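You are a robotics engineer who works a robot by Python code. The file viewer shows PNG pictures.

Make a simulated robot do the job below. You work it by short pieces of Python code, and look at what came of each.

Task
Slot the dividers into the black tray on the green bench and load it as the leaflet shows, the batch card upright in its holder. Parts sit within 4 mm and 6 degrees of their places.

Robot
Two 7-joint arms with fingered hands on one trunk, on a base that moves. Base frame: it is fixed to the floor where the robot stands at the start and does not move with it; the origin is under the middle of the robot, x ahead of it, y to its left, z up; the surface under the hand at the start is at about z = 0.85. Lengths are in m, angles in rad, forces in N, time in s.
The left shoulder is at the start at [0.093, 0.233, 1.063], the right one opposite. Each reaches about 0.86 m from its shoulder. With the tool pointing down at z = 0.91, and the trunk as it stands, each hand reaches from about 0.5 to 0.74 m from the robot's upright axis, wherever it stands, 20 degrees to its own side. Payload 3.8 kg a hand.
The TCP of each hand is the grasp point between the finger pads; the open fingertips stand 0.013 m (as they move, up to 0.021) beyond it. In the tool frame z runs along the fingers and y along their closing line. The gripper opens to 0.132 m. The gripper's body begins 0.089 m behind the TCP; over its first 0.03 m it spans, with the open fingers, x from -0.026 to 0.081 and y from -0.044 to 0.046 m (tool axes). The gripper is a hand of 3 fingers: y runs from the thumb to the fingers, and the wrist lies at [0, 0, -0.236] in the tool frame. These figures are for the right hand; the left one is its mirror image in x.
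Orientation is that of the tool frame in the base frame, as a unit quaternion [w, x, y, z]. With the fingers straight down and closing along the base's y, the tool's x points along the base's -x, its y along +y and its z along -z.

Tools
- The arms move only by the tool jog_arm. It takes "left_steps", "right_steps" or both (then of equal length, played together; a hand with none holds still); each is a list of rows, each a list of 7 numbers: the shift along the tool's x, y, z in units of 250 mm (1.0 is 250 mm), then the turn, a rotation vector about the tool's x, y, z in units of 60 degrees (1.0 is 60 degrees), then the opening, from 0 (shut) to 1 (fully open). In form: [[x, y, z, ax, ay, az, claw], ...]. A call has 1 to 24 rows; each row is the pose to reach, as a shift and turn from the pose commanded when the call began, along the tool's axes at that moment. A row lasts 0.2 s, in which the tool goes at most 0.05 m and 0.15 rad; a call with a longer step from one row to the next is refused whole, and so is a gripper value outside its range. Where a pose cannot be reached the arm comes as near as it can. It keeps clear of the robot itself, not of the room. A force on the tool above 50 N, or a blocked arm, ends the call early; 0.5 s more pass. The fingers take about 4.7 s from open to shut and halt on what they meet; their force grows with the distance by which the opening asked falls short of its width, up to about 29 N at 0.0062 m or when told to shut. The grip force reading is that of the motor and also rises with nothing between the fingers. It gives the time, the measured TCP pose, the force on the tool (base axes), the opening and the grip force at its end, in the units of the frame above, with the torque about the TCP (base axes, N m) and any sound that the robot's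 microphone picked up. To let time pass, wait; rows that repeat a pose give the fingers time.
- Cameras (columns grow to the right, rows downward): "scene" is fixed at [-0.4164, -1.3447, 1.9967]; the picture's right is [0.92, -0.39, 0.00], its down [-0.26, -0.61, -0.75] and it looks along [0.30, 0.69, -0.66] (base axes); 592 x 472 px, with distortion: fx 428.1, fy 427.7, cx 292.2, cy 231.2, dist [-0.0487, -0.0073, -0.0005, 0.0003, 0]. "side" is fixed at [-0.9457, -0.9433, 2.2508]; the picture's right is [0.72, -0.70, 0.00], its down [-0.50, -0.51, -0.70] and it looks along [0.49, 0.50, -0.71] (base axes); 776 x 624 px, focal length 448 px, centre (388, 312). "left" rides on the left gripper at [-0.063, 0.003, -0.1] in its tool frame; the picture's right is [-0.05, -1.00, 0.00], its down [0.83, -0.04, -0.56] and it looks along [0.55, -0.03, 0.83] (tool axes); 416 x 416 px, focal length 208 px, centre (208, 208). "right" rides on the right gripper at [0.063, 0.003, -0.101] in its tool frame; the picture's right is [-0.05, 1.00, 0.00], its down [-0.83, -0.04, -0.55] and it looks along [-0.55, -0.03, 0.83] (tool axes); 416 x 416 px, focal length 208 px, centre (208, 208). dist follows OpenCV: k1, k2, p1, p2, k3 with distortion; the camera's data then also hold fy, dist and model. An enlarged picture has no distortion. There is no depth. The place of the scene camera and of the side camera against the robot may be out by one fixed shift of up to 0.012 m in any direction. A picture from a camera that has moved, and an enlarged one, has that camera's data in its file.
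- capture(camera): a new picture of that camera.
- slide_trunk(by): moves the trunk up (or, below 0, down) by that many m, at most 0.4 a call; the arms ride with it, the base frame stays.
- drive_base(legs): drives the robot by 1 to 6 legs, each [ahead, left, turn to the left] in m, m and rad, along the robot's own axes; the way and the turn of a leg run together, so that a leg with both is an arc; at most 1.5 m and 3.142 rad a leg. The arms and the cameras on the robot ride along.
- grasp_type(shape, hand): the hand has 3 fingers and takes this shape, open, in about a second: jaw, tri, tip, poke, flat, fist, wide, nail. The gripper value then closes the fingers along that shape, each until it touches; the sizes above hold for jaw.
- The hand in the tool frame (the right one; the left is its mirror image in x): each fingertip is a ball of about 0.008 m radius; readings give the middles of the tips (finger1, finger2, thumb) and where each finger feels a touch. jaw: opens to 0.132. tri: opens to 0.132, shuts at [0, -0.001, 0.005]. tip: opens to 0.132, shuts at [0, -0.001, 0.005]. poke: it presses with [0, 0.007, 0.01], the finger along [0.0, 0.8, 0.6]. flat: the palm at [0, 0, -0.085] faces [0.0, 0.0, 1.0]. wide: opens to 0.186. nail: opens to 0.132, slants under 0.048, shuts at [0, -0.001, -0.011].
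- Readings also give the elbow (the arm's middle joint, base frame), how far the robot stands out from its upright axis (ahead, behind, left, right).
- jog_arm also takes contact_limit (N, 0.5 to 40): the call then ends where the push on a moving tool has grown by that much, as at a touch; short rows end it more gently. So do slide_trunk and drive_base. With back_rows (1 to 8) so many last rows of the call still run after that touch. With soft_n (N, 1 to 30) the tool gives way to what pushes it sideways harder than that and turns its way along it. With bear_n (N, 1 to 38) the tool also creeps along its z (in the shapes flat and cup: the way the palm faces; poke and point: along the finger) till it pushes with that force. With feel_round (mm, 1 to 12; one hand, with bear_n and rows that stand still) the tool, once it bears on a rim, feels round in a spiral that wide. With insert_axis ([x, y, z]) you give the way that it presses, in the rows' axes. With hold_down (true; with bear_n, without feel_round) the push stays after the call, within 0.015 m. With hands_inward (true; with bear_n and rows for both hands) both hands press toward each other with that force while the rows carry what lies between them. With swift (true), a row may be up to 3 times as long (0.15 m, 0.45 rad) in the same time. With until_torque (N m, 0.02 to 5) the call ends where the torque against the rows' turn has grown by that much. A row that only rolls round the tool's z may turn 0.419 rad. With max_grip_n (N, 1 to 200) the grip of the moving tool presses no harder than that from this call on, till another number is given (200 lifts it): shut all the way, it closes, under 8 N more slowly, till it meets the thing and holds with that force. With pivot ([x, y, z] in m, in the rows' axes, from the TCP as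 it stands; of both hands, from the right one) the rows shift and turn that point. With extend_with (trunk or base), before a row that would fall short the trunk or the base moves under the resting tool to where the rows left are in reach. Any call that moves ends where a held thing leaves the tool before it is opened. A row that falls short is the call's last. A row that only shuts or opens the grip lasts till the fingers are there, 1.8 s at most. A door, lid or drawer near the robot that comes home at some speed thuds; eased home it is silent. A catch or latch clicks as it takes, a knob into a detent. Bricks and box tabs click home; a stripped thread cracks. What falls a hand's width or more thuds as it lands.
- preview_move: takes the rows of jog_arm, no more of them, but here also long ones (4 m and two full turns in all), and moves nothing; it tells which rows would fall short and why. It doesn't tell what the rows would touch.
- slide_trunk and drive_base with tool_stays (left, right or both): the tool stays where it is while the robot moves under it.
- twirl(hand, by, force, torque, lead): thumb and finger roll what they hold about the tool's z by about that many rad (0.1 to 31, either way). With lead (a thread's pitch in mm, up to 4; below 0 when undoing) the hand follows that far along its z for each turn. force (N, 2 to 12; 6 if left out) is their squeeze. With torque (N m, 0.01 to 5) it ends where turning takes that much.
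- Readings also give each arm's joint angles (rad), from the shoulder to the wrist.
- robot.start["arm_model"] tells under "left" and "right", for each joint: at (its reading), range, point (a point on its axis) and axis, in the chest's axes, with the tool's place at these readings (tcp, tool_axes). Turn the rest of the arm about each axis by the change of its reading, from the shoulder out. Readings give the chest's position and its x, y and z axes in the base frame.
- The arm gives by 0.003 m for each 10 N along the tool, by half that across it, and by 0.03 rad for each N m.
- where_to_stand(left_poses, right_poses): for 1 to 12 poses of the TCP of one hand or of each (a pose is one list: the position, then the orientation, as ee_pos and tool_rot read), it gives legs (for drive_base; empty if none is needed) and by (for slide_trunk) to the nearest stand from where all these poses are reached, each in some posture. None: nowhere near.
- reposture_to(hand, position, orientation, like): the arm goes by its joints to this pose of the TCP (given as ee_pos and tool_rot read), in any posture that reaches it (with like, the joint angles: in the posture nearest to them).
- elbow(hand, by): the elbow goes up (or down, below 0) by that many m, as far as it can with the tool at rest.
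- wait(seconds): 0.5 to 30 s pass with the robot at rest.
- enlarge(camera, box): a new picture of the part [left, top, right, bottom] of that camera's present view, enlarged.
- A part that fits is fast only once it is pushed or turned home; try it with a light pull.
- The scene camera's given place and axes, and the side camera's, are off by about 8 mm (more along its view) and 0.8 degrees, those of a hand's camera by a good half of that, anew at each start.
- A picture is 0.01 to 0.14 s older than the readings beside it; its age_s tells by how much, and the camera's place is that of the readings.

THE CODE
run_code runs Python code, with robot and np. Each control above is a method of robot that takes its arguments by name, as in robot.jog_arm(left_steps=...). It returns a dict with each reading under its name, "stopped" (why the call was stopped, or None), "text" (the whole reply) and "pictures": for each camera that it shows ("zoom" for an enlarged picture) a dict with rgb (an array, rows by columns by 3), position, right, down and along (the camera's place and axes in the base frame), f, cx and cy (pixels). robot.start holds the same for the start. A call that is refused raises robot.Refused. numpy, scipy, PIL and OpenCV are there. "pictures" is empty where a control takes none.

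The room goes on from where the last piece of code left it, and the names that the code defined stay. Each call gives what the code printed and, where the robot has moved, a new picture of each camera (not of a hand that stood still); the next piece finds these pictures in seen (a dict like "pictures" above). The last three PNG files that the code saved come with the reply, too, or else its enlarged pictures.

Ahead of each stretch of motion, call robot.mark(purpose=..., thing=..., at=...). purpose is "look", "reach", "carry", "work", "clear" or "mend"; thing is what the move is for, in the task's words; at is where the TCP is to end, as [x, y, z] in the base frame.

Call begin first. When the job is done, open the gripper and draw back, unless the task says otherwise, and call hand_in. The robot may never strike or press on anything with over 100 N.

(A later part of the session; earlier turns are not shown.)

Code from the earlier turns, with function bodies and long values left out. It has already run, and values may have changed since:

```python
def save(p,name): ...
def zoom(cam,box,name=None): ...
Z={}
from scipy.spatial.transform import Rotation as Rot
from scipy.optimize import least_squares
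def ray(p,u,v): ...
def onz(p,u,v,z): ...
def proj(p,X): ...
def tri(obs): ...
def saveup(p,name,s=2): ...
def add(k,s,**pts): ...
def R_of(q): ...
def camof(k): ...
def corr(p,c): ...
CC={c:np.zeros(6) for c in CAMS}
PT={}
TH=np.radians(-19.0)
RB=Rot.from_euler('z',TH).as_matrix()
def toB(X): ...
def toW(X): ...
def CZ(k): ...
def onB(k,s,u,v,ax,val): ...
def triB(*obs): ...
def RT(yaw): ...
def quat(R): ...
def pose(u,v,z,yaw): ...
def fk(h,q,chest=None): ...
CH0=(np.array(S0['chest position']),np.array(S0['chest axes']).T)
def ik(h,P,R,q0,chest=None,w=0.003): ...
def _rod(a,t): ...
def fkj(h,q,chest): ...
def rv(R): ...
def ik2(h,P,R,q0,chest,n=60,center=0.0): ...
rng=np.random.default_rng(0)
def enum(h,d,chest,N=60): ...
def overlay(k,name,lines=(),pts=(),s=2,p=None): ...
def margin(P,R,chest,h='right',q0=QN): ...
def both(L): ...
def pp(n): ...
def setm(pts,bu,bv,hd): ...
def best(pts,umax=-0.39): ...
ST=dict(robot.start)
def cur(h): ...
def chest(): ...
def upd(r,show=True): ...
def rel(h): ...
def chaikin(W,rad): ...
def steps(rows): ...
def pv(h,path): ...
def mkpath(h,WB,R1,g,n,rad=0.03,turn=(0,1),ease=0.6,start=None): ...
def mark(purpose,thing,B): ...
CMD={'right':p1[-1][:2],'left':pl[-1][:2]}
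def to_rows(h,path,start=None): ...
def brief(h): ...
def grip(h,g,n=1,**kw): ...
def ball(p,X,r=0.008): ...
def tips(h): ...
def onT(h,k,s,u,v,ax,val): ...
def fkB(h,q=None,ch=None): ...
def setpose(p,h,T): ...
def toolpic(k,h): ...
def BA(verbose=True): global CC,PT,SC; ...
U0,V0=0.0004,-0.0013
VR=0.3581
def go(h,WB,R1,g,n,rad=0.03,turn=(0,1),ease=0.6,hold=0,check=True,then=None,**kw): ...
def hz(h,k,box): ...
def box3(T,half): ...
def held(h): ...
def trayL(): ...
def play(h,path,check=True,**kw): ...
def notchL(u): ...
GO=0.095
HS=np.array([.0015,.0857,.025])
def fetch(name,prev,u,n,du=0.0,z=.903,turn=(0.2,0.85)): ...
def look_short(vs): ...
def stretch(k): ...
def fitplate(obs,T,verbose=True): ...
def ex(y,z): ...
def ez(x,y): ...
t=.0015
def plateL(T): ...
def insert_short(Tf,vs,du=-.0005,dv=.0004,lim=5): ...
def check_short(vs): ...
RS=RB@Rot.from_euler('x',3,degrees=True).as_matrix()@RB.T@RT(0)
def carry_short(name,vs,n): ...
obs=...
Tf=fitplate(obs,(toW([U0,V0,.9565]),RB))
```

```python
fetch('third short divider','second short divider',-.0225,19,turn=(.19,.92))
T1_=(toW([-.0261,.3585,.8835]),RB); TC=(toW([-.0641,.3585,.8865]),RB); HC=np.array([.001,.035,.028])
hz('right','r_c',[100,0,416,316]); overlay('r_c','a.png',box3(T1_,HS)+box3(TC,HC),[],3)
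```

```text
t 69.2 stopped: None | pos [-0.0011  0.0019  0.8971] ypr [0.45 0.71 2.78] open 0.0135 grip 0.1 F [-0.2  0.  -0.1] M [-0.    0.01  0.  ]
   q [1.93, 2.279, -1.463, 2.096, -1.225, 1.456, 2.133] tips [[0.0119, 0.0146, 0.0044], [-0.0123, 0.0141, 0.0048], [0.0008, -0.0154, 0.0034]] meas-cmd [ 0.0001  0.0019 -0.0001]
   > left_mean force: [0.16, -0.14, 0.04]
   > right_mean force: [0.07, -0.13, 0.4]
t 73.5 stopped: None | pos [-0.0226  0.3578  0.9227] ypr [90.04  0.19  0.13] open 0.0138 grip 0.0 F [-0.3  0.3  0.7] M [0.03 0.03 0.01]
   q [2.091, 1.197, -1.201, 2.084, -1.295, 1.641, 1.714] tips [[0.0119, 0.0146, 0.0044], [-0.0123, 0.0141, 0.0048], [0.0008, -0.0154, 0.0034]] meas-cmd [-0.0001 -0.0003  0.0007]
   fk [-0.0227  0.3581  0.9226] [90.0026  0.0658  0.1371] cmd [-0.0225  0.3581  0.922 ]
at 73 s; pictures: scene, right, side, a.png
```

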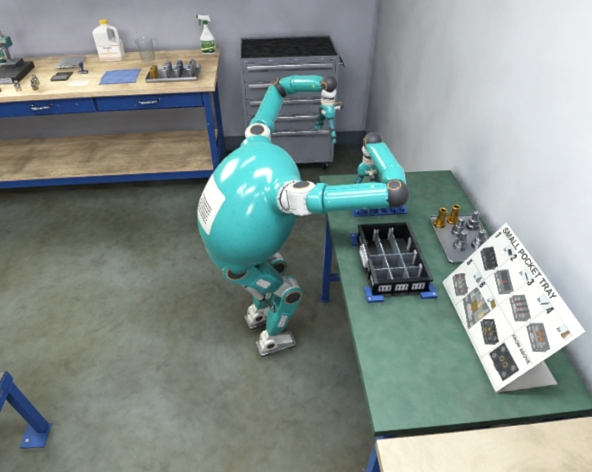

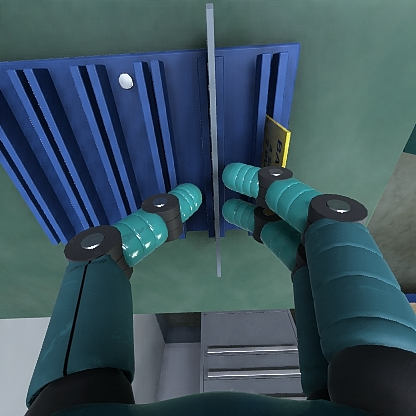

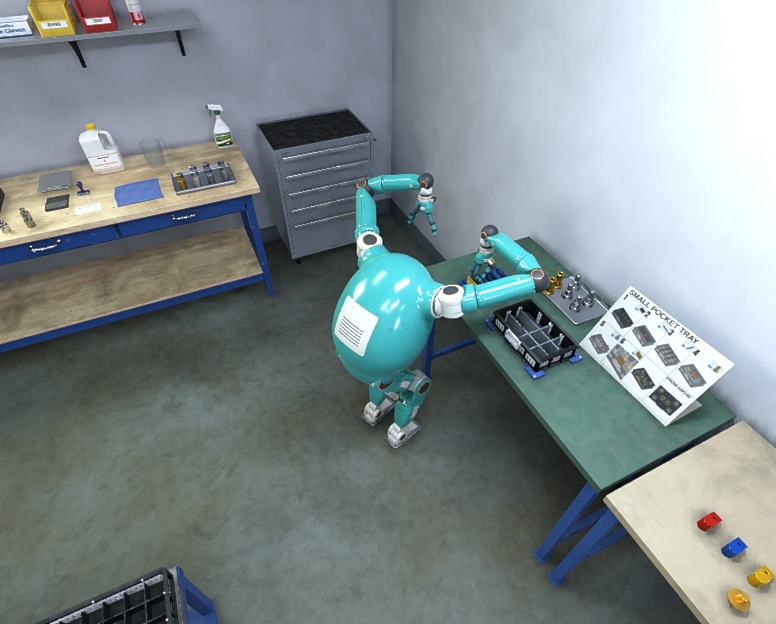

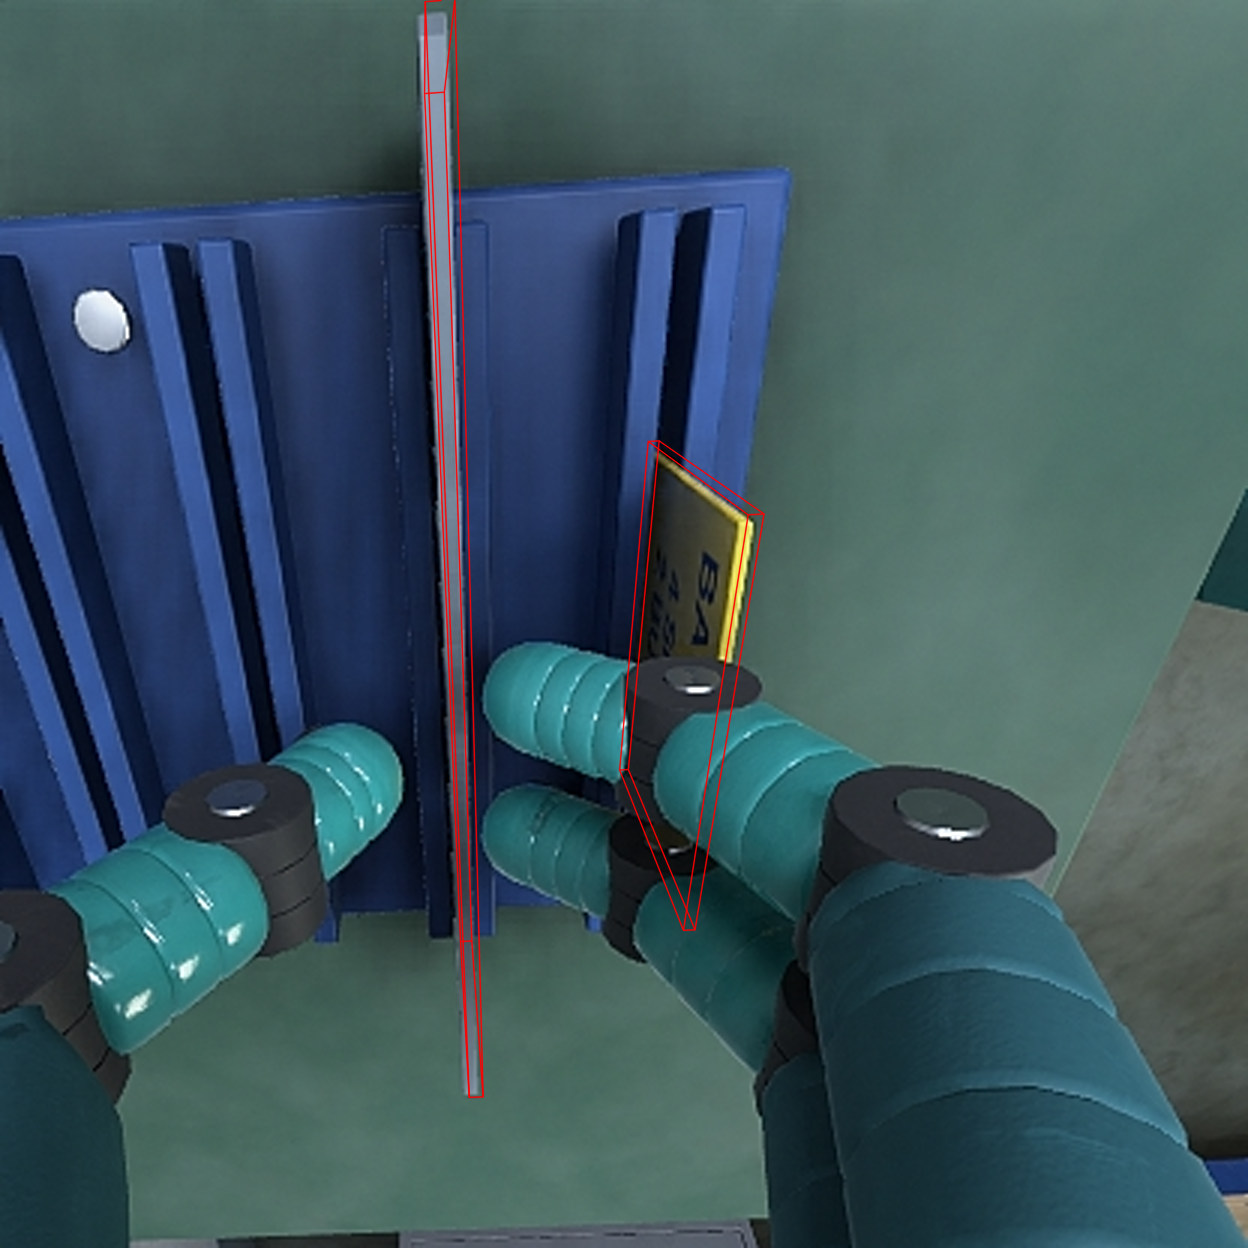

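```python
R9=RT(90)
play('right',[(toW([-.0225,VR+.0005,.916]),R9,GO),(toW([-.0225,VR+.001,.909]),R9,GO),(toW([-.0228,VR+.001,.9035]),R9,GO),(toW([-.0235,VR+.001,.903]),R9,0.0),(toW([-.0245,VR+.001,.903]),R9,0.0),(toW([-.0245,VR+.001,.903]),R9,0.0)])
if ST['right_finger_force']<15: grip('right',0.0)
assert ST['right_finger_force']>15
carry_short('third short divider',.0675,20); look_short(.0675)
stretch('r_c'); overlay('r_c','a.png',trayL()+notchL(.029)+notchL(-.029),[],3); overlay('sc_a','b.png',[],[],2)
```

```text
t 76.1 stopped: None | pos [-0.0255  0.3601  0.9044] ypr [89.88  0.19  0.13] open 0.0014 grip 19.8 F [-0.5 -0.8 -0.1] M [-0.01  0.05  0.01]
   q [2.056, 1.187, -1.216, 2.105, -1.335, 1.611, 1.731] tips [[0.0121, 0.0062, 0.0043], [-0.0118, 0.0055, 0.0041], [0.0002, -0.008, 0.0027]] meas-cmd [-0.001   0.001   0.0014]
   > right_touch: [[0.0127, 0.0008, 0.0048], [-0.0119, 0.0008, 0.0054], [-0.0003, -0.0019, 0.0031]]
   fk [-0.0252  0.3597  0.9034] [89.9266  0.1362  0.1639] cmd [-0.0245  0.3591  0.903 ]
t 80.5 stopped: None | pos [-0.0011  0.067   0.9761] ypr [ 0.12 -0.11  2.81] open 0.0016 grip 19.9 F [-0.8  0.4  0.2] M [-0.   -0.02  0.03]
   q [2.063, 2.135, -1.25, 2.107, -1.126, 1.696, 2.398] tips [[0.0121, 0.0062, 0.0043], [-0.0118, 0.0055, 0.0041], [0.0002, -0.008, 0.0027]] meas-cmd [-0.0003  0.0004  0.0001]
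   > right_touch: [[0.0128, 0.0007, 0.0041], [-0.012, 0.0007, 0.0042], [0.0004, -0.0015, 0.0033]]
   fk [-0.0005  0.0667  0.976 ] [ 0.1002 -0.1306  2.815 ] cmd [-0.0008  0.0666  0.976 ]
at 81 s; pictures: scene, right, side, a.png, b.png
```

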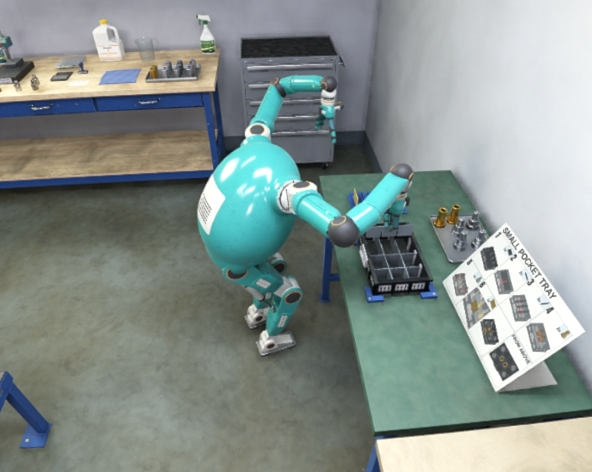

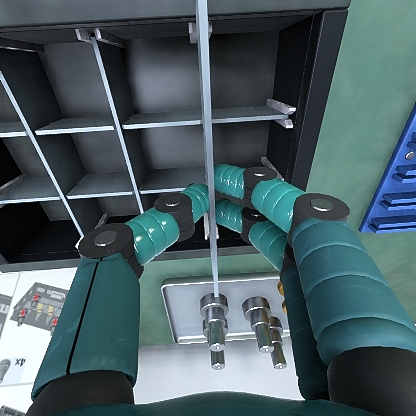

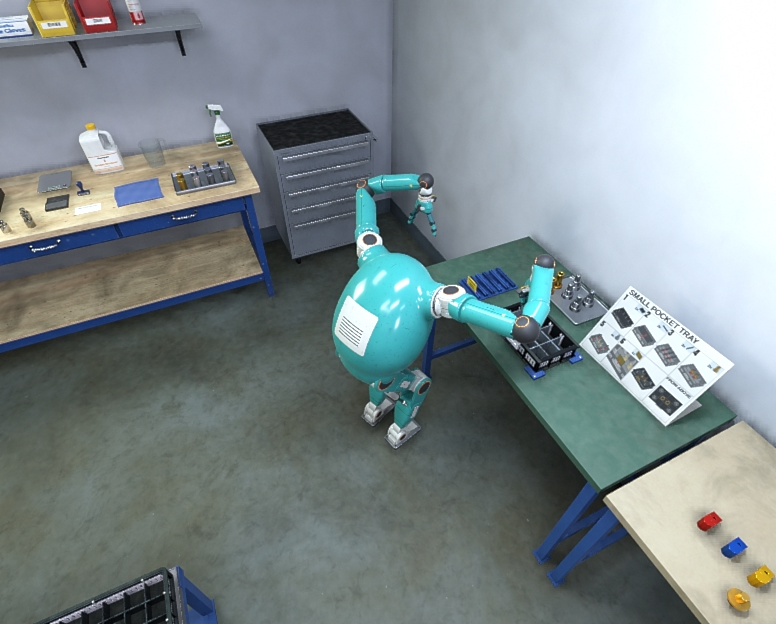

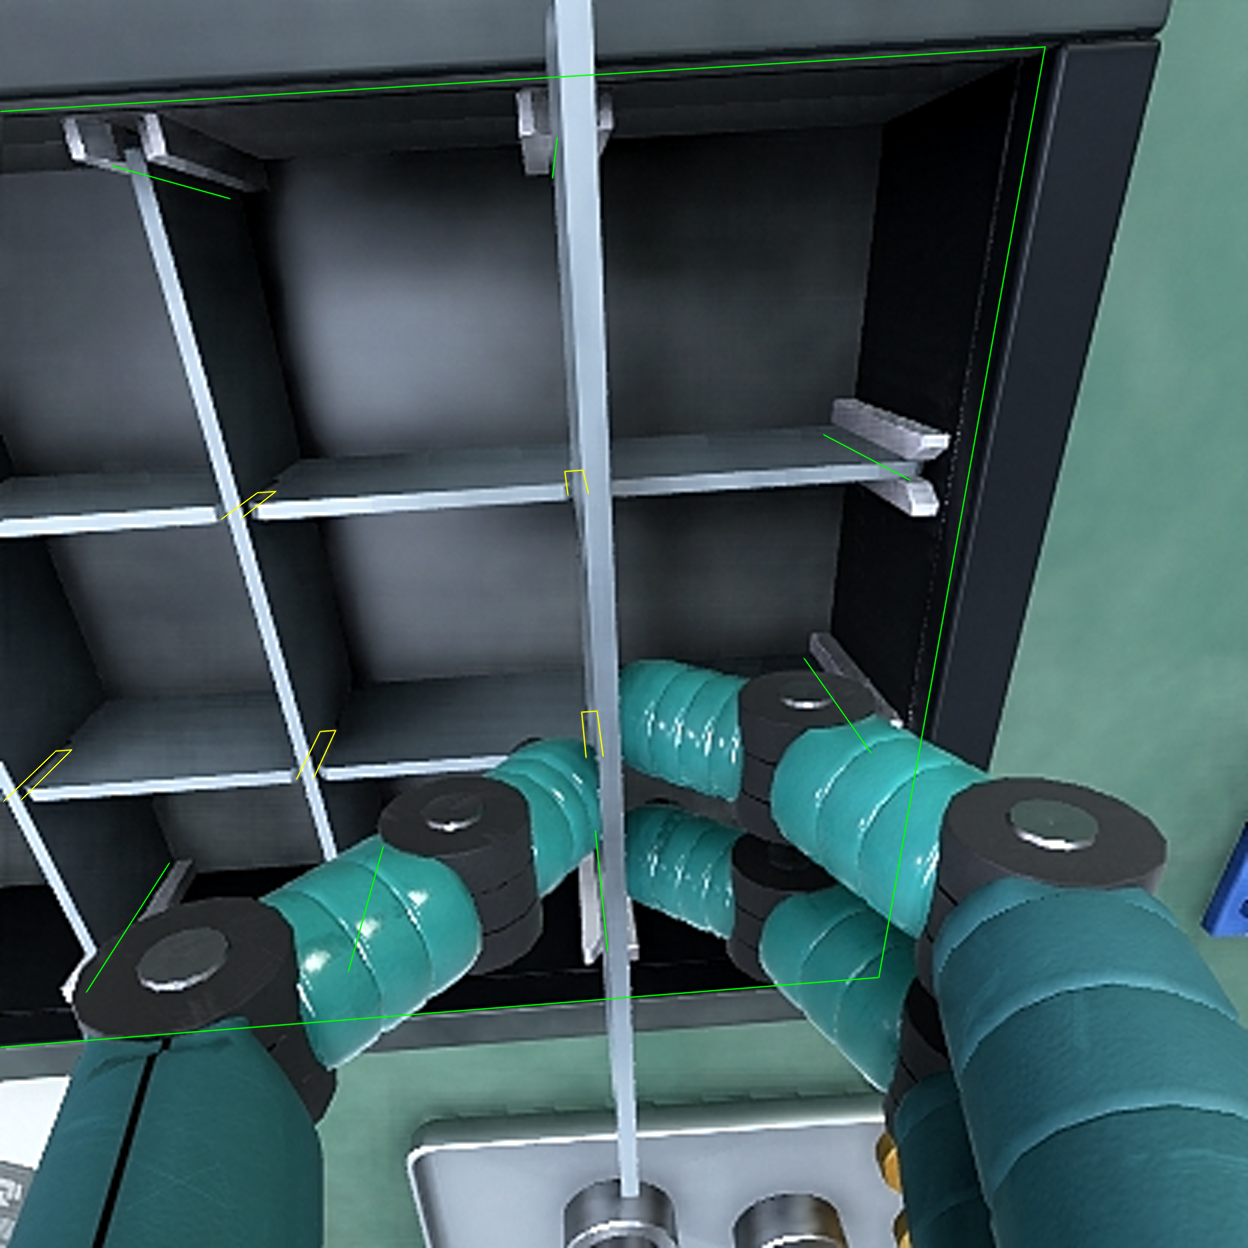

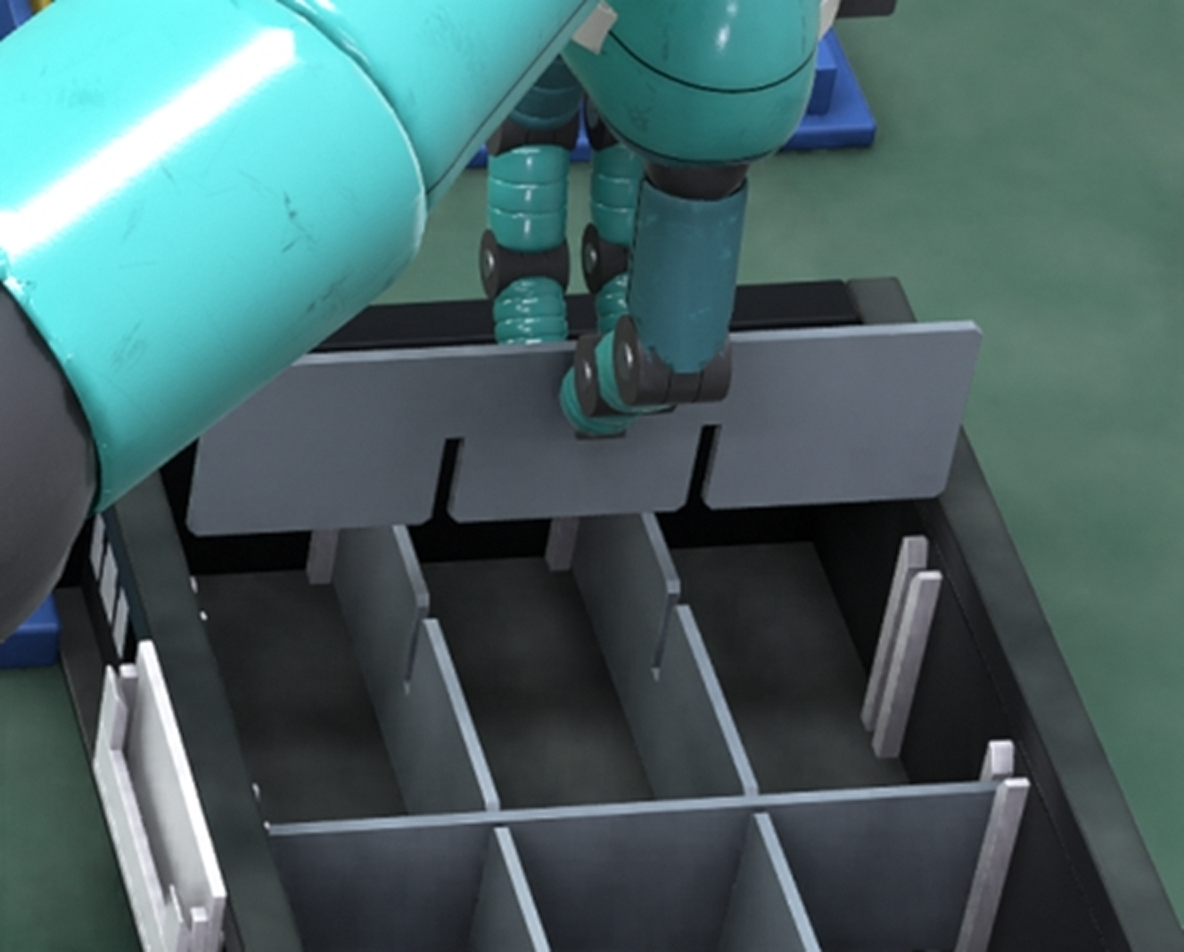

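```python
obs=[('r_c',3,[(553,150),(567,400),(584,650),(604,1000)],*ex(-t,-.025)),('r_c',3,[(592,30),(609,400),(638,1190)],*ex(t,.025)),
('r_c',3,[(630,1196)],[.0842,0,.025],[.0842,1,.025]),
('sc_a',2,[(280,532),(520,519),(850,501)],*ex(-t,-.025)),('sc_a',2,[(400,348),(800,327)],*ex(t,.025)),('sc_a',2,[(964,410)],*ez(.0857,-t)),('sc_a',2,[(194,470)],*ez(-.0857,t)),('sc_a',2,[(447,480)],*ez(-.029,-t)),('sc_a',2,[(703,460)],*ez(.029,-t))]
Tn=(toW([U0,V0+.0675,.9565]),RB)
Tf=fitplate(obs,Tn)
assert np.linalg.norm(Tf[0]-Tn[0])<0.003 and np.linalg.norm(rv(Tf[1]@RB.T))<0.03
insert_short(Tf,.0675,du=-.0001,dv=.0011); check_short(.0675)
```

```text
d mm [-1.5357 -0.0959  0.5563] deg [-0.1775  0.1512 -0.2974] res [ 0.08 -0.09  0.22 -0.01 -0.27  0.03  0.09  0.02 -0.13 -0.12 -0.07  0.17  0.17 -0.56  0.4   0.    0.14]
hand target [0.0006 0.0677 0.0189]
t 85.0 stopped: stopped in row 18 (right hand): the force on the tool changed by as much as was asked; the commanded pose now lies on the row's line, as far along as the tool got | pos [0.0006 0.0696 0.8978] ypr [ 0.23 -0.26  3.3 ] open 0.0012 grip 20.2 F [ 0.  -0.6  0.9] M [ 0.01 -0.02  0.05]
   q [1.92, 2.159, -1.379, 2.201, -1.232, 1.431, 2.377] tips [[0.0124, 0.0067, 0.0049], [-0.0118, 0.0055, 0.0041], [0.0002, -0.008, 0.0027]] meas-cmd [ 0.      0.0019 -0.0003]
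   > right_touch: [[0.0129, 0.0012, 0.0036], [-0.0108, 0.0015, 0.0043], [0.0004, -0.0024, 0.0031]]
   > stopped in row 18 (right hand): the force on the tool changed by as much as was asked; the commanded pose now lies on the row's line, as far along as the tool got
   fk [0.0007 0.0683 0.8984] [ 0.15   -0.1921  3.2661] cmd [0.0006 0.0677 0.8981]
at 85 s; pictures: scene, right, side, b.png, a.png
```

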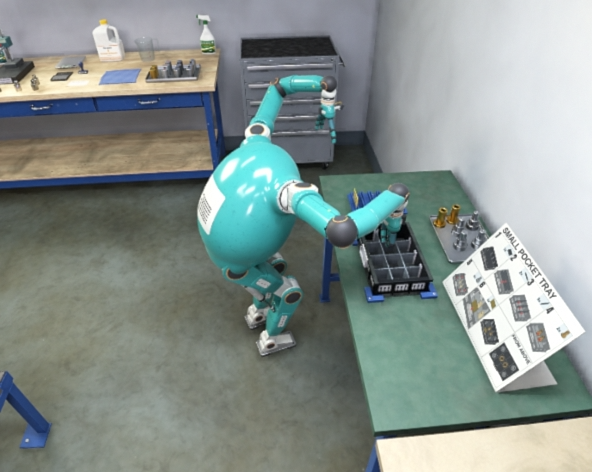

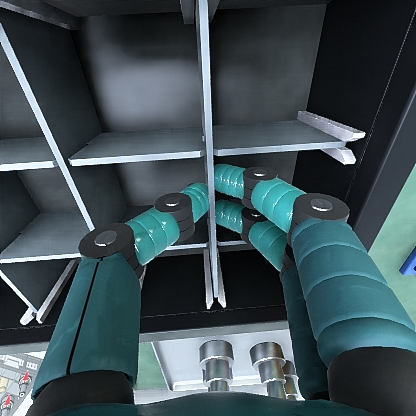

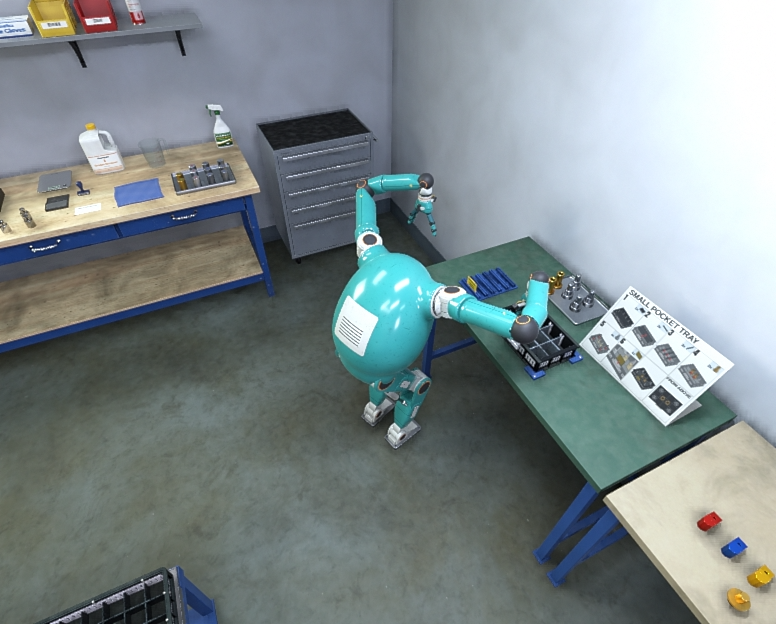

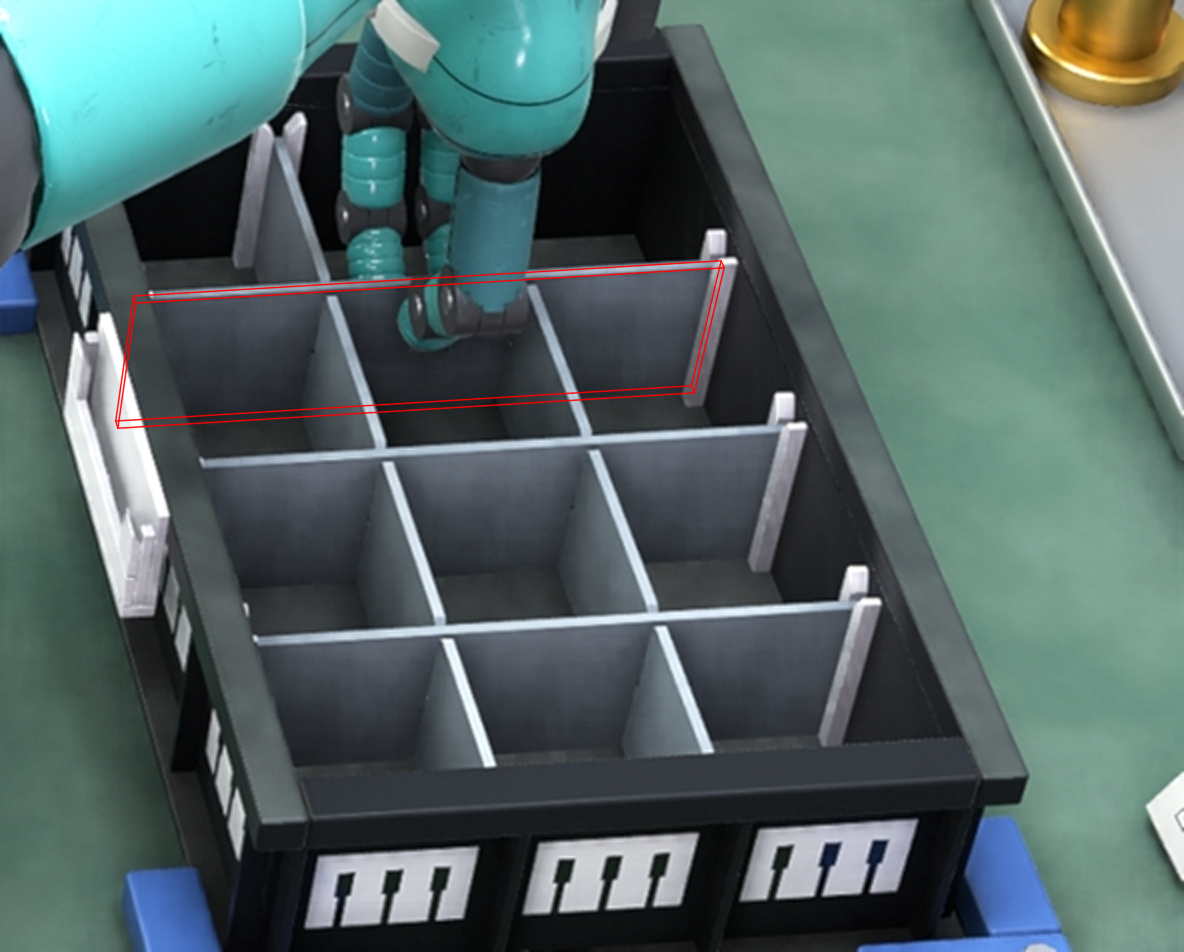

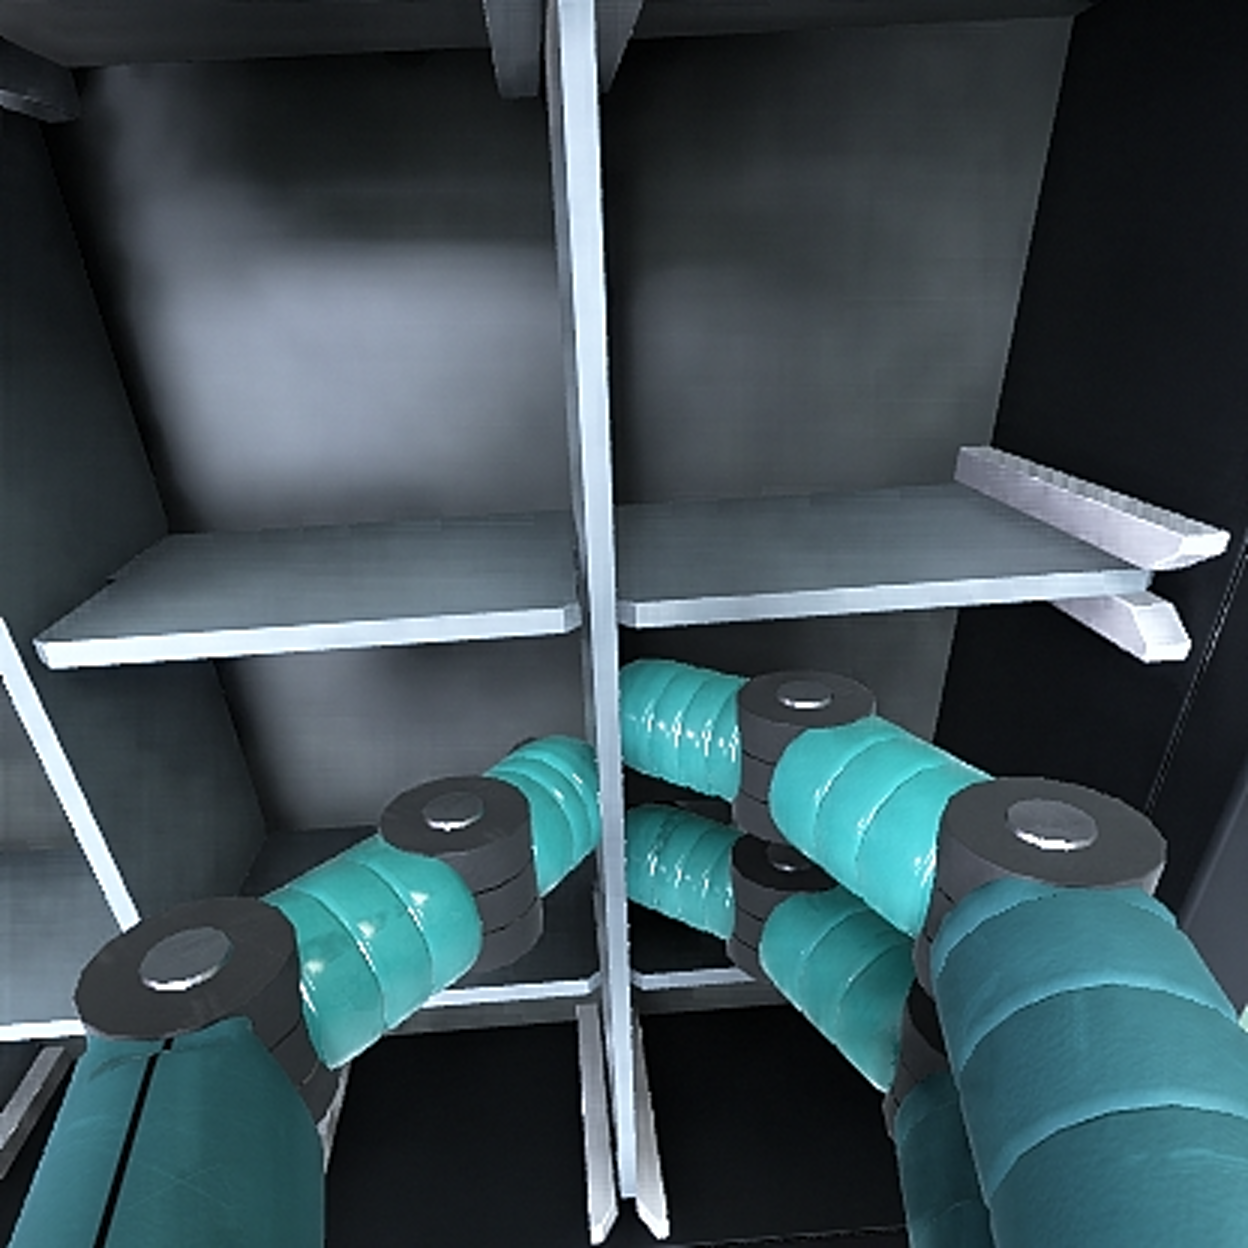

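```python
Z['si_w']=zoom('side',[370,180,560,332]); 
L=[[toW([u,-.3,0]),toW([u,2.,0])] for u in(.45,.5,.55)]+[([toW([.444,-.3,.85]),toW([.444,.6,.85])],(255,255,0))]
overlay('si_w','a.png',L,[],2)
Z['si_l']=zoom('side',[395,165,465,240]); overlay('si_l','b.png',[],[],1)
def circ(c,r): return [np.array(c)+[r*np.cos(a),r*np.sin(a),0] for a in np.linspace(0,2*np.pi,48)]
L=[]
for n in['B1','B2']: L+=[circ(PT[n],.015),circ([*PT[n][:2],.853],.023),circ([*PT[n][:2],.863],.023)]
for n in['S1','S2','S3','S4']: L+=[circ(PT[n],.011),circ([*PT[n][:2],.853],.025),circ([*PT[n][:2],.873],.025),circ([*PT[n][:2],.898],.017)]
overlay('sc_parts','c.png',L,[],2)
sc=corr(robot.start['pictures']['scene'],CC['sc']); si=corr(robot.start['pictures']['side'],CC['si'])
Z['sc_lf']=zoom('scene',[435,215,592,400]); Z['si_lf']=zoom('side',[575,280,740,430])
for a,b in[((341,19),(277,24)),((552,297),(709,351)),((180,168),(64,267)),((321,448),(422,608))]: print(triB(('sc_lf',1,*a),('si_lf',1,*b)))
```

```text
(array([ 0.3121, -0.1014,  1.1172]), array([0.2, 0.2]))
(array([ 0.3267, -0.5203,  1.1161]), array([0.3, 0.3]))
(array([ 0.1627, -0.1063,  0.8563]), array([0.6, 0.6]))
(array([ 0.1791, -0.5248,  0.8515]), array([0.1, 0.1]))
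at 85 s; pictures: a.png, b.png, c.png
```

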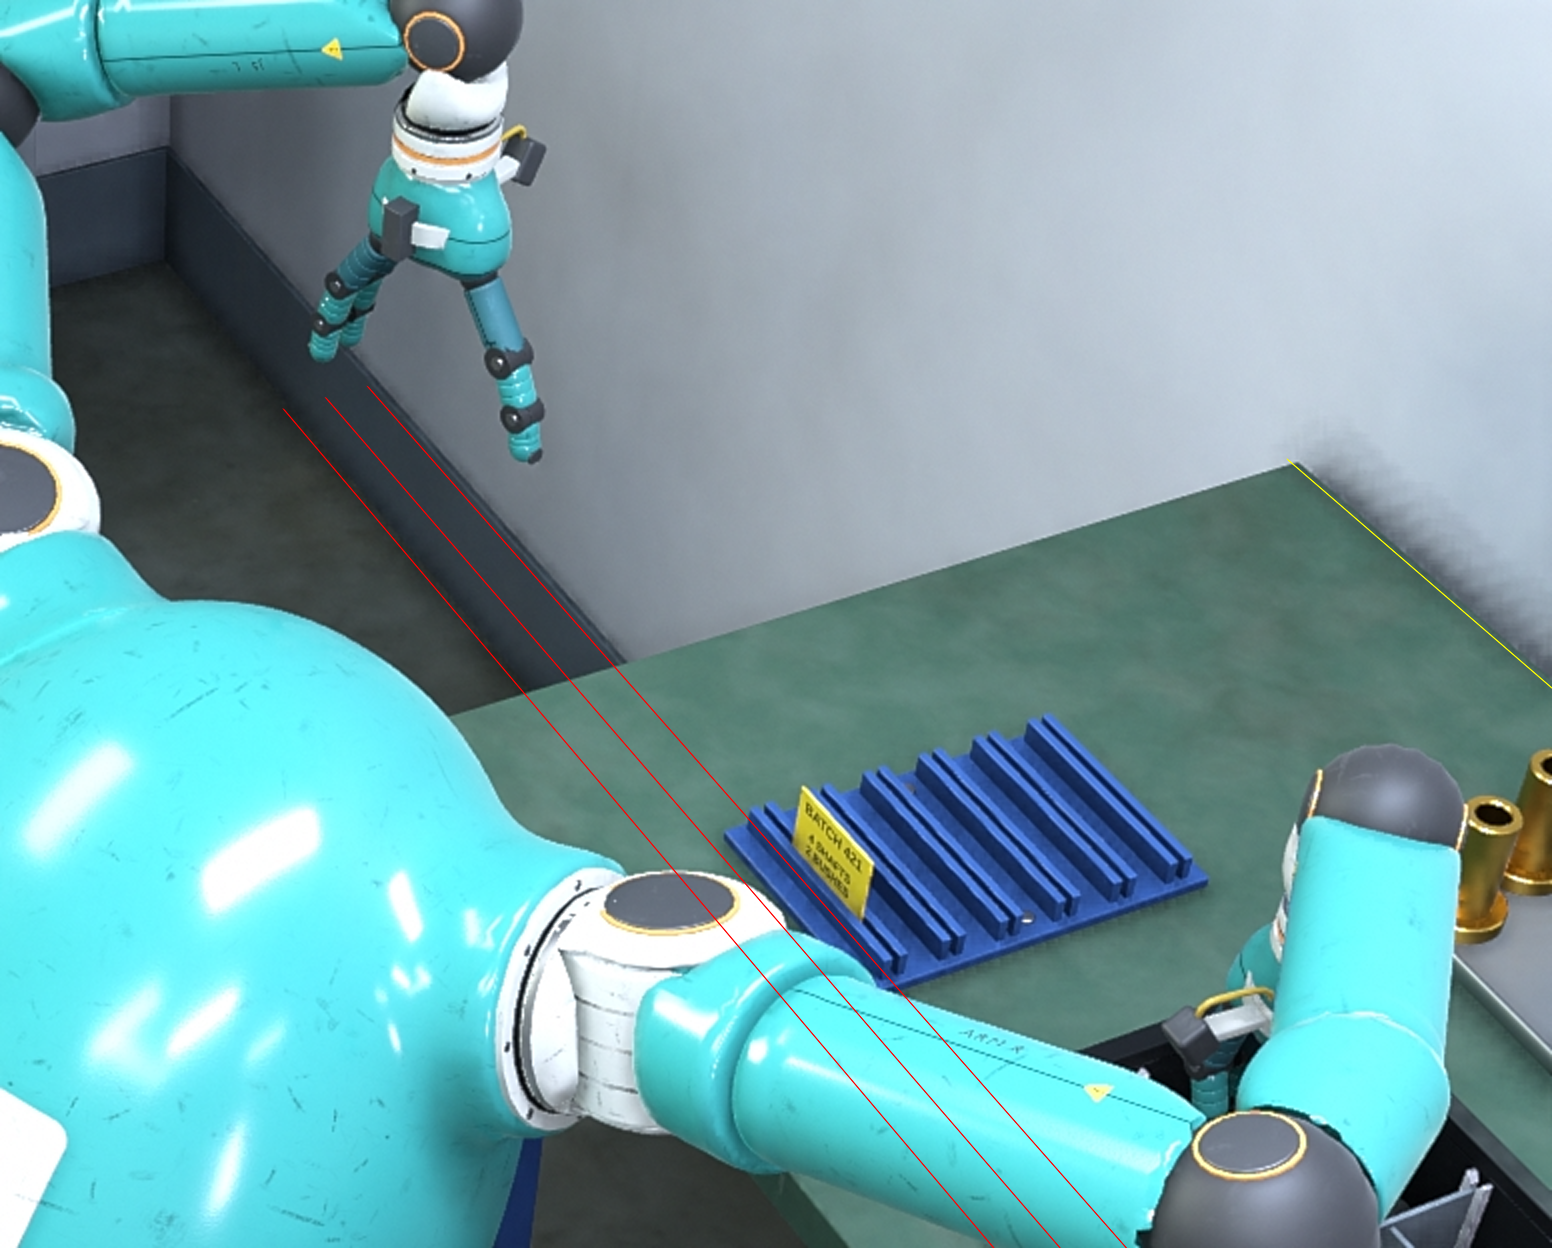

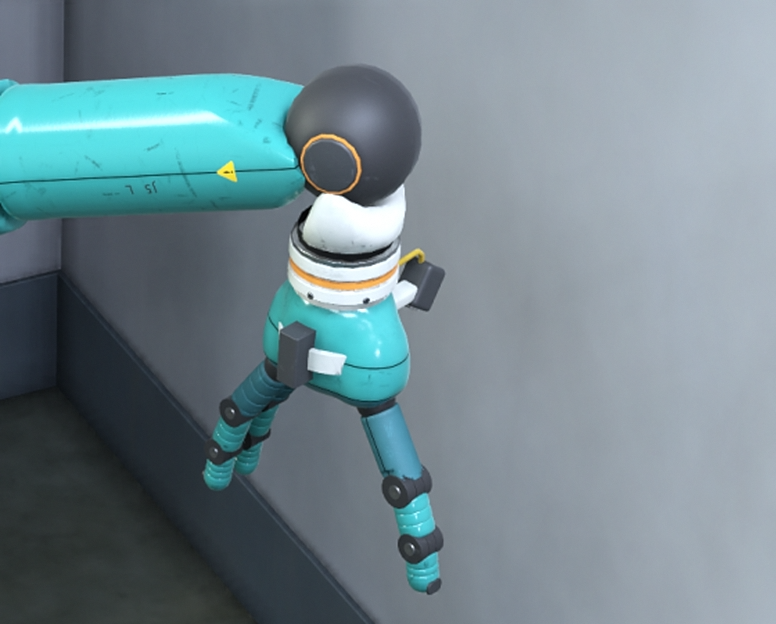

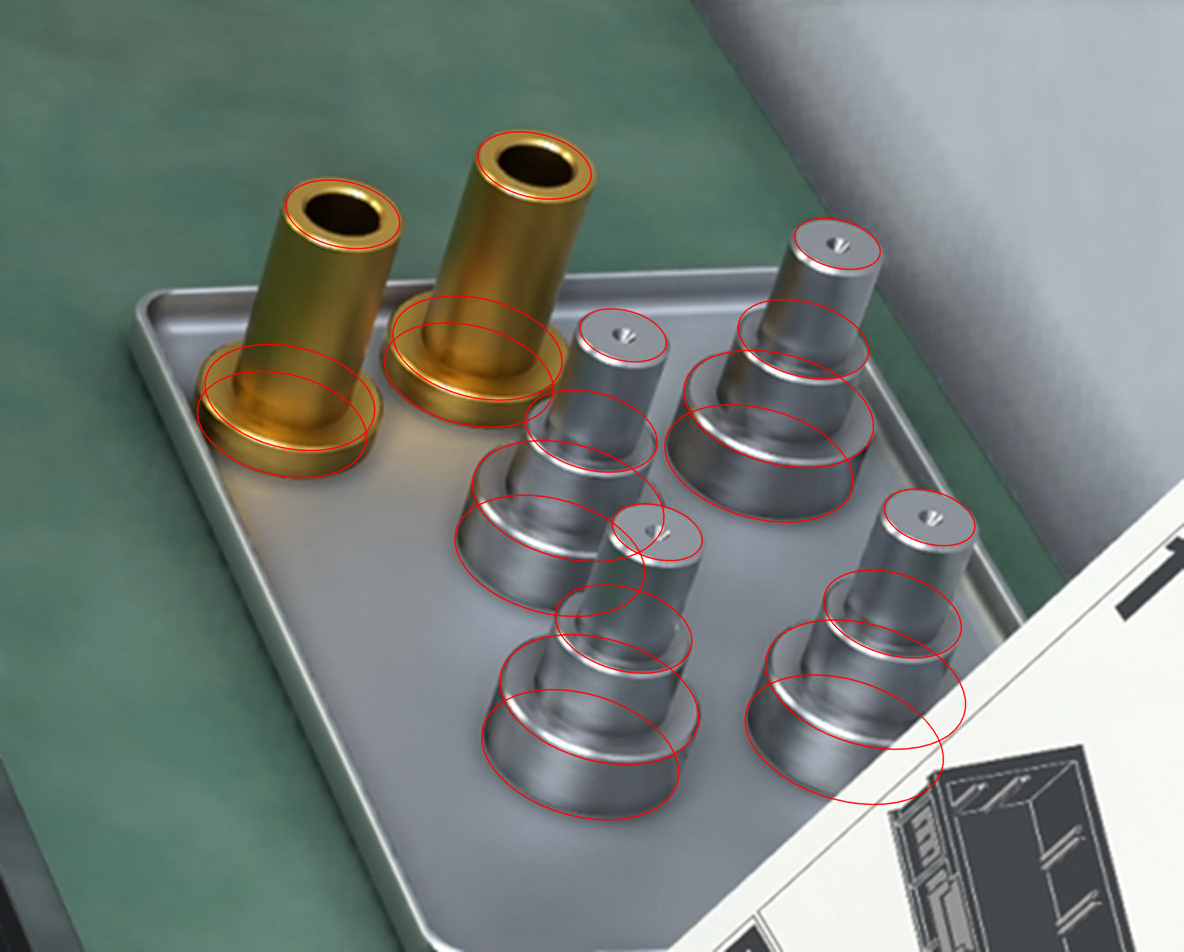

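```python
sil=[('sc_body',2,[(310,375),(330,290),(380,210),(440,135),(560,92),(640,118),(700,195),(690,410),(640,500),(570,552),(325,455)]),
('si_body',1,[(173,270),(190,200),(235,125),(300,68),(370,52),(430,95),(445,265),(415,340),(360,390),(280,412),(215,375),(185,315)]),
('l_body',2,[(200,300),(130,350),(80,402),(520,300),(590,375),(650,475),(690,605)])]
def eres(x):
    c=np.array([x[0],0,x[1]]); M=np.diag(1/x[2:5])@Rot.from_euler('y',x[5]).as_matrix().T; r=[]
    for k,s,uvs in sil:
        for uv in uvs:
            o,d=ray(CZ(k),uv[0]/s,uv[1]/s); o=M@(o-c); d=M@d; d/=np.linalg.norm(d); r.append(np.linalg.norm(o-d*(o@d))-1)
    return r
s=least_squares(eres,[-.05,.92,.2,.2,.3,.5]); print(s.x,np.round(s.fun,2)); EL=s.x
dirs=rng.normal(size=(200000,3)); dirs/=np.linalg.norm(dirs,axis=1)[:,None]
E=(dirs*EL[2:5])@Rot.from_euler('y',EL[5]).as_matrix().T+[EL[0],0,EL[1]]
sec=E[(E[:,2]>.76)&(E[:,2]<.86)]
for hd in(19,0,-20,-40,-55,-65,-75): a=np.radians(-hd); print(hd,(sec[:,:2]@[np.cos(a),np.sin(a)]).max())
Bn=pp('B1')+pp('B2')+[[0,v,z] for v in(.034,-.034) for z in(.922,1.0)]
Sn=pp('S1')+pp('S3')+[[-.058,v,z] for v in(.101,-.101) for z in(.925,1.0)]
Sf=pp('S2')+pp('S4')+[[.058,v,z] for v in(.101,-.101) for z in(.925,1.0)]
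for um in(-.37,-.38,-.39,-.40,-.41): print(um,best(Bn+Sn+Sf,um)[:3].tolist())
```

```text
[-0.0462  0.8818  0.1932  0.2032  0.2921  0.4904] [ 0.02  0.03 -0.01  0.03  0.01  0.    0.   -0.    0.01 -0.05 -0.04  0.03 -0.02 -0.06 -0.03  0.01  0.   -0.01  0.05  0.03  0.02 -0.01 -0.02 -0.02 -0.01 -0.01
  0.01  0.    0.01 -0.  ]
19 0.15621644096619428
0 0.1538384379855643
-20 0.15657191325502223
-40 0.16461713064015657
-55 0.17375060284095517
-65 0.18111170117123285
-75 0.18929333210893667
-0.37 [[0.20817440419701969, -0.3699999999999998, 0.30000000000000054, -50.0], [0.1910416593970527, -0.3699999999999998, 0.32000000000000056, -55.0], [0.18324627455444725, -0.3699999999999998, 0.3400000000000006, -55.0]]
-0.38 [[0.17150524644218057, -0.3899999999999998, 0.3800000000000006, -70.0], [0.17037121292887952, -0.3799999999999998, 0.3600000000000006, -65.0], [0.17022318105620649, -0.3799999999999998, 0.3400000000000006, -60.0]]
-0.39 [[0.17150524644218057, -0.3899999999999998, 0.3800000000000006, -70.0], [0.16710393854464223, -0.3999999999999998, 0.3800000000000006, -70.0], [0.16652349243860787, -0.3899999999999998, 0.3600000000000006, -65.0]]
-0.4 [[0.16710393854464223, -0.3999999999999998, 0.3800000000000006, -70.0], [0.15564219671754054, -0.3999999999999998, 0.32000000000000056, -60.0], [0.14837571875804387, -0.3999999999999998, 0.40000000000000063, -75.0]]
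-0.41 [[0.12211006178713203, -0.4099999999999998, 0.3400000000000006, -65.0], [0.11069493044955986, -0.4199999999999998, 0.32000000000000056, -65.0], [0.1079091672642092, -0.4099999999999998, 0.3800000000000006, -70.0]]
at 85 s; pictures: none, as the robot has not moved
```

```python
pts=Bn+Sn+Sf; out=[]
for hd in range(-80,-35,3):
    a=np.radians(-hd); ext=(sec[:,:2]@[np.cos(a),np.sin(a)]).max()
    for cl in(.02,.03,.04):
        bu=-.188-ext-cl
        for bv in np.arange(.2,.44,.01):
            m=[setm(pts,bu+x,bv+y,hd).min() for x,y in[(0,0),(.01,0),(-.01,0),(0,.01),(0,-.01)]]
            out.append((min(m),m[0],bu,bv,hd,cl))
print(np.array(sorted(out,reverse=True)[:12]))
```

```text
[[  0.1439   0.1934  -0.3766   0.28   -47.       0.02  ]
 [  0.1338   0.1671  -0.3891   0.35   -65.       0.02  ]
 [  0.1323   0.1735  -0.3804   0.3    -53.       0.02  ]
 [  0.1315   0.1808  -0.3915   0.37   -68.       0.02  ]
 [  0.1315   0.1708  -0.4015   0.36   -68.       0.03  ]
 [  0.1293   0.1627  -0.3825   0.31   -56.       0.02  ]
 [  0.1282   0.1599  -0.3915   0.36   -68.       0.02  ]
 [  0.1278   0.1594  -0.3766   0.27   -47.       0.02  ]
 [  0.1255   0.1648  -0.3868   0.34   -62.       0.02  ]
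 [  0.1215   0.153   -0.3847   0.32   -59.       0.02  ]
 [  0.1189   0.1505  -0.3784   0.28   -50.       0.02  ]
 [  0.117    0.1596  -0.3716   0.23   -38.       0.02  ]]
at 85 s; pictures: none, as the robot has not moved
```

```python
def chest_at(bu,bv,hd):
    Rr=Rot.from_euler('z',TH+np.radians(hd)).as_matrix(); return (toW([bu,bv,0])+Rr@np.array([.046,0,1.052]),Rr@CH0[1])
QL=np.array([2.19,1.43,-1.1,2.0,-1.1,1.8,0.])
for st in[(-.395,.345,-64),(-.39,.33,-60)]:
    print(st); ch=chest_at(*st)
    for X in Sn+Sf:
        m,q,pts_=margin(toW(X),RT(0),ch,'left',QL); print(np.round(X,3),round(m,2),np.round(q,2),'elbow',np.round(toB(pts_[3]),2))
```

```text
(-0.395, 0.345, -64)
[0.311 0.143 0.915] 0.4 [ 1.9   1.79 -1.36  1.39 -1.33  1.61 -0.4 ] elbow [0.17 0.4  1.13]
[0.311 0.143 1.   ] 0.19 [ 2.26  1.75 -1.53  1.26 -1.35  1.82 -0.44] elbow [0.16 0.39 1.16]
[0.29  0.065 0.915] 0.4 [ 2.04  1.59 -1.48  1.27 -1.33  1.61 -0.32] elbow [0.17 0.34 1.13]
[0.29  0.065 1.   ] 0.25 [ 2.37  1.54 -1.69  1.13 -1.29  1.76 -0.37] elbow [0.16 0.33 1.17]
[-0.058  0.101  0.925] 0.16 [ 2.2   1.49 -1.32  2.35 -1.2   1.54  0.9 ] elbow [0.16 0.31 1.16]
[-0.058  0.101  1.   ] 0.28 [ 2.4   1.49 -1.31  2.23 -1.02  1.67  0.86] elbow [0.15 0.31 1.19]
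[-0.058 -0.101  0.925] 0.49 [ 2.31  0.98 -1.55  1.56 -1.24  1.52  0.59] elbow [0.09 0.16 1.17]
[-0.058 -0.101  1.   ] 0.39 [ 2.47  0.97 -1.59  1.45 -1.12  1.62  0.53] elbow [0.07 0.17 1.21]
[0.383 0.175 0.915] 0.38 [ 1.92  1.73 -1.43  1.04 -1.33  1.62 -0.69] elbow [0.17 0.39 1.13]
[0.383 0.175 1.   ] 0.19 [ 2.29  1.67 -1.64  0.87 -1.38  1.81 -0.76] elbow [0.16 0.36 1.16]
[0.361 0.065 0.915] 0.37 [ 2.05  1.42 -1.54  0.8  -1.33  1.64 -0.63] elbow [0.16 0.29 1.12]
[0.361 0.065 1.   ] 0.22 [ 2.3   1.32 -1.73  0.54 -1.29  1.79 -0.76] elbow [0.14 0.26 1.16]
[0.058 0.101 0.925] 0.36 [ 2.08  1.71 -1.31  2.15 -1.25  1.59  0.47] elbow [0.17 0.38 1.15]
[0.058 0.101 1.   ] 0.25 [ 2.33  1.69 -1.38  2.04 -1.12  1.75  0.45] elbow [0.16 0.37 1.17]
[ 0.058 -0.101  0.925] 0.45 [ 2.26  1.11 -1.59  1.38 -1.26  1.55  0.28] elbow [0.11 0.19 1.16]
[ 0.058 -0.101  1.   ] 0.35 [ 2.45  1.08 -1.68  1.26 -1.14  1.65  0.21] elbow [0.09 0.19 1.2 ]
(-0.39, 0.33, -60)
[0.311 0.143 0.915] 0.4 [ 1.96  1.72 -1.4   1.4  -1.34  1.61 -0.39] elbow [0.17 0.41 1.13]
[0.311 0.143 1.   ] 0.21 [ 2.32  1.68 -1.59  1.27 -1.32  1.79 -0.43] elbow [0.16 0.39 1.16]
[0.29  0.065 0.915] 0.4 [ 2.08  1.52 -1.51  1.27 -1.33  1.6  -0.31] elbow [0.17 0.34 1.13]
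[0.29  0.065 1.   ] 0.27 [ 2.39  1.47 -1.71  1.14 -1.26  1.74 -0.37] elbow [0.16 0.33 1.18]
[-0.058  0.101  0.925] 0.17 [ 2.23  1.41 -1.33  2.35 -1.19  1.53  0.91] elbow [0.16 0.31 1.16]
[-0.058  0.101  1.   ] 0.28 [ 2.42  1.41 -1.31  2.23 -1.01  1.65  0.86] elbow [0.15 0.31 1.2 ]
[-0.058 -0.101  0.925] 0.49 [ 2.32  0.91 -1.54  1.55 -1.23  1.52  0.59] elbow [0.09 0.16 1.17]
[-0.058 -0.101  1.   ] 0.39 [ 2.48  0.9  -1.58  1.44 -1.11  1.61  0.53] elbow [0.07 0.17 1.21]
[0.383 0.175 0.915] 0.38 [ 1.97  1.66 -1.46  1.06 -1.34  1.63 -0.68] elbow [0.17 0.39 1.13]
[0.383 0.175 1.   ] 0.21 [ 2.32  1.6  -1.68  0.89 -1.35  1.79 -0.75] elbow [0.17 0.37 1.16]
[0.361 0.065 0.915] 0.37 [ 2.08  1.36 -1.55  0.81 -1.33  1.63 -0.62] elbow [0.17 0.29 1.13]
[0.361 0.065 1.   ] 0.23 [ 2.31  1.26 -1.74  0.56 -1.27  1.78 -0.74] elbow [0.15 0.26 1.17]
[0.058 0.101 0.925] 0.36 [ 2.13  1.64 -1.35  2.15 -1.25  1.58  0.48] elbow [0.17 0.38 1.15]
[0.058 0.101 1.   ] 0.28 [ 2.37  1.62 -1.41  2.04 -1.11  1.73  0.45] elbow [0.16 0.38 1.18]
[ 0.058 -0.101  0.925] 0.46 [ 2.28  1.03 -1.58  1.37 -1.25  1.55  0.28] elbow [0.11 0.19 1.16]
[ 0.058 -0.101  1.   ] 0.36 [ 2.45  1.01 -1.67  1.25 -1.13  1.64  0.21] elbow [0.09 0.19 1.2 ]
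at 85 s; pictures: none, as the robot has not moved
```

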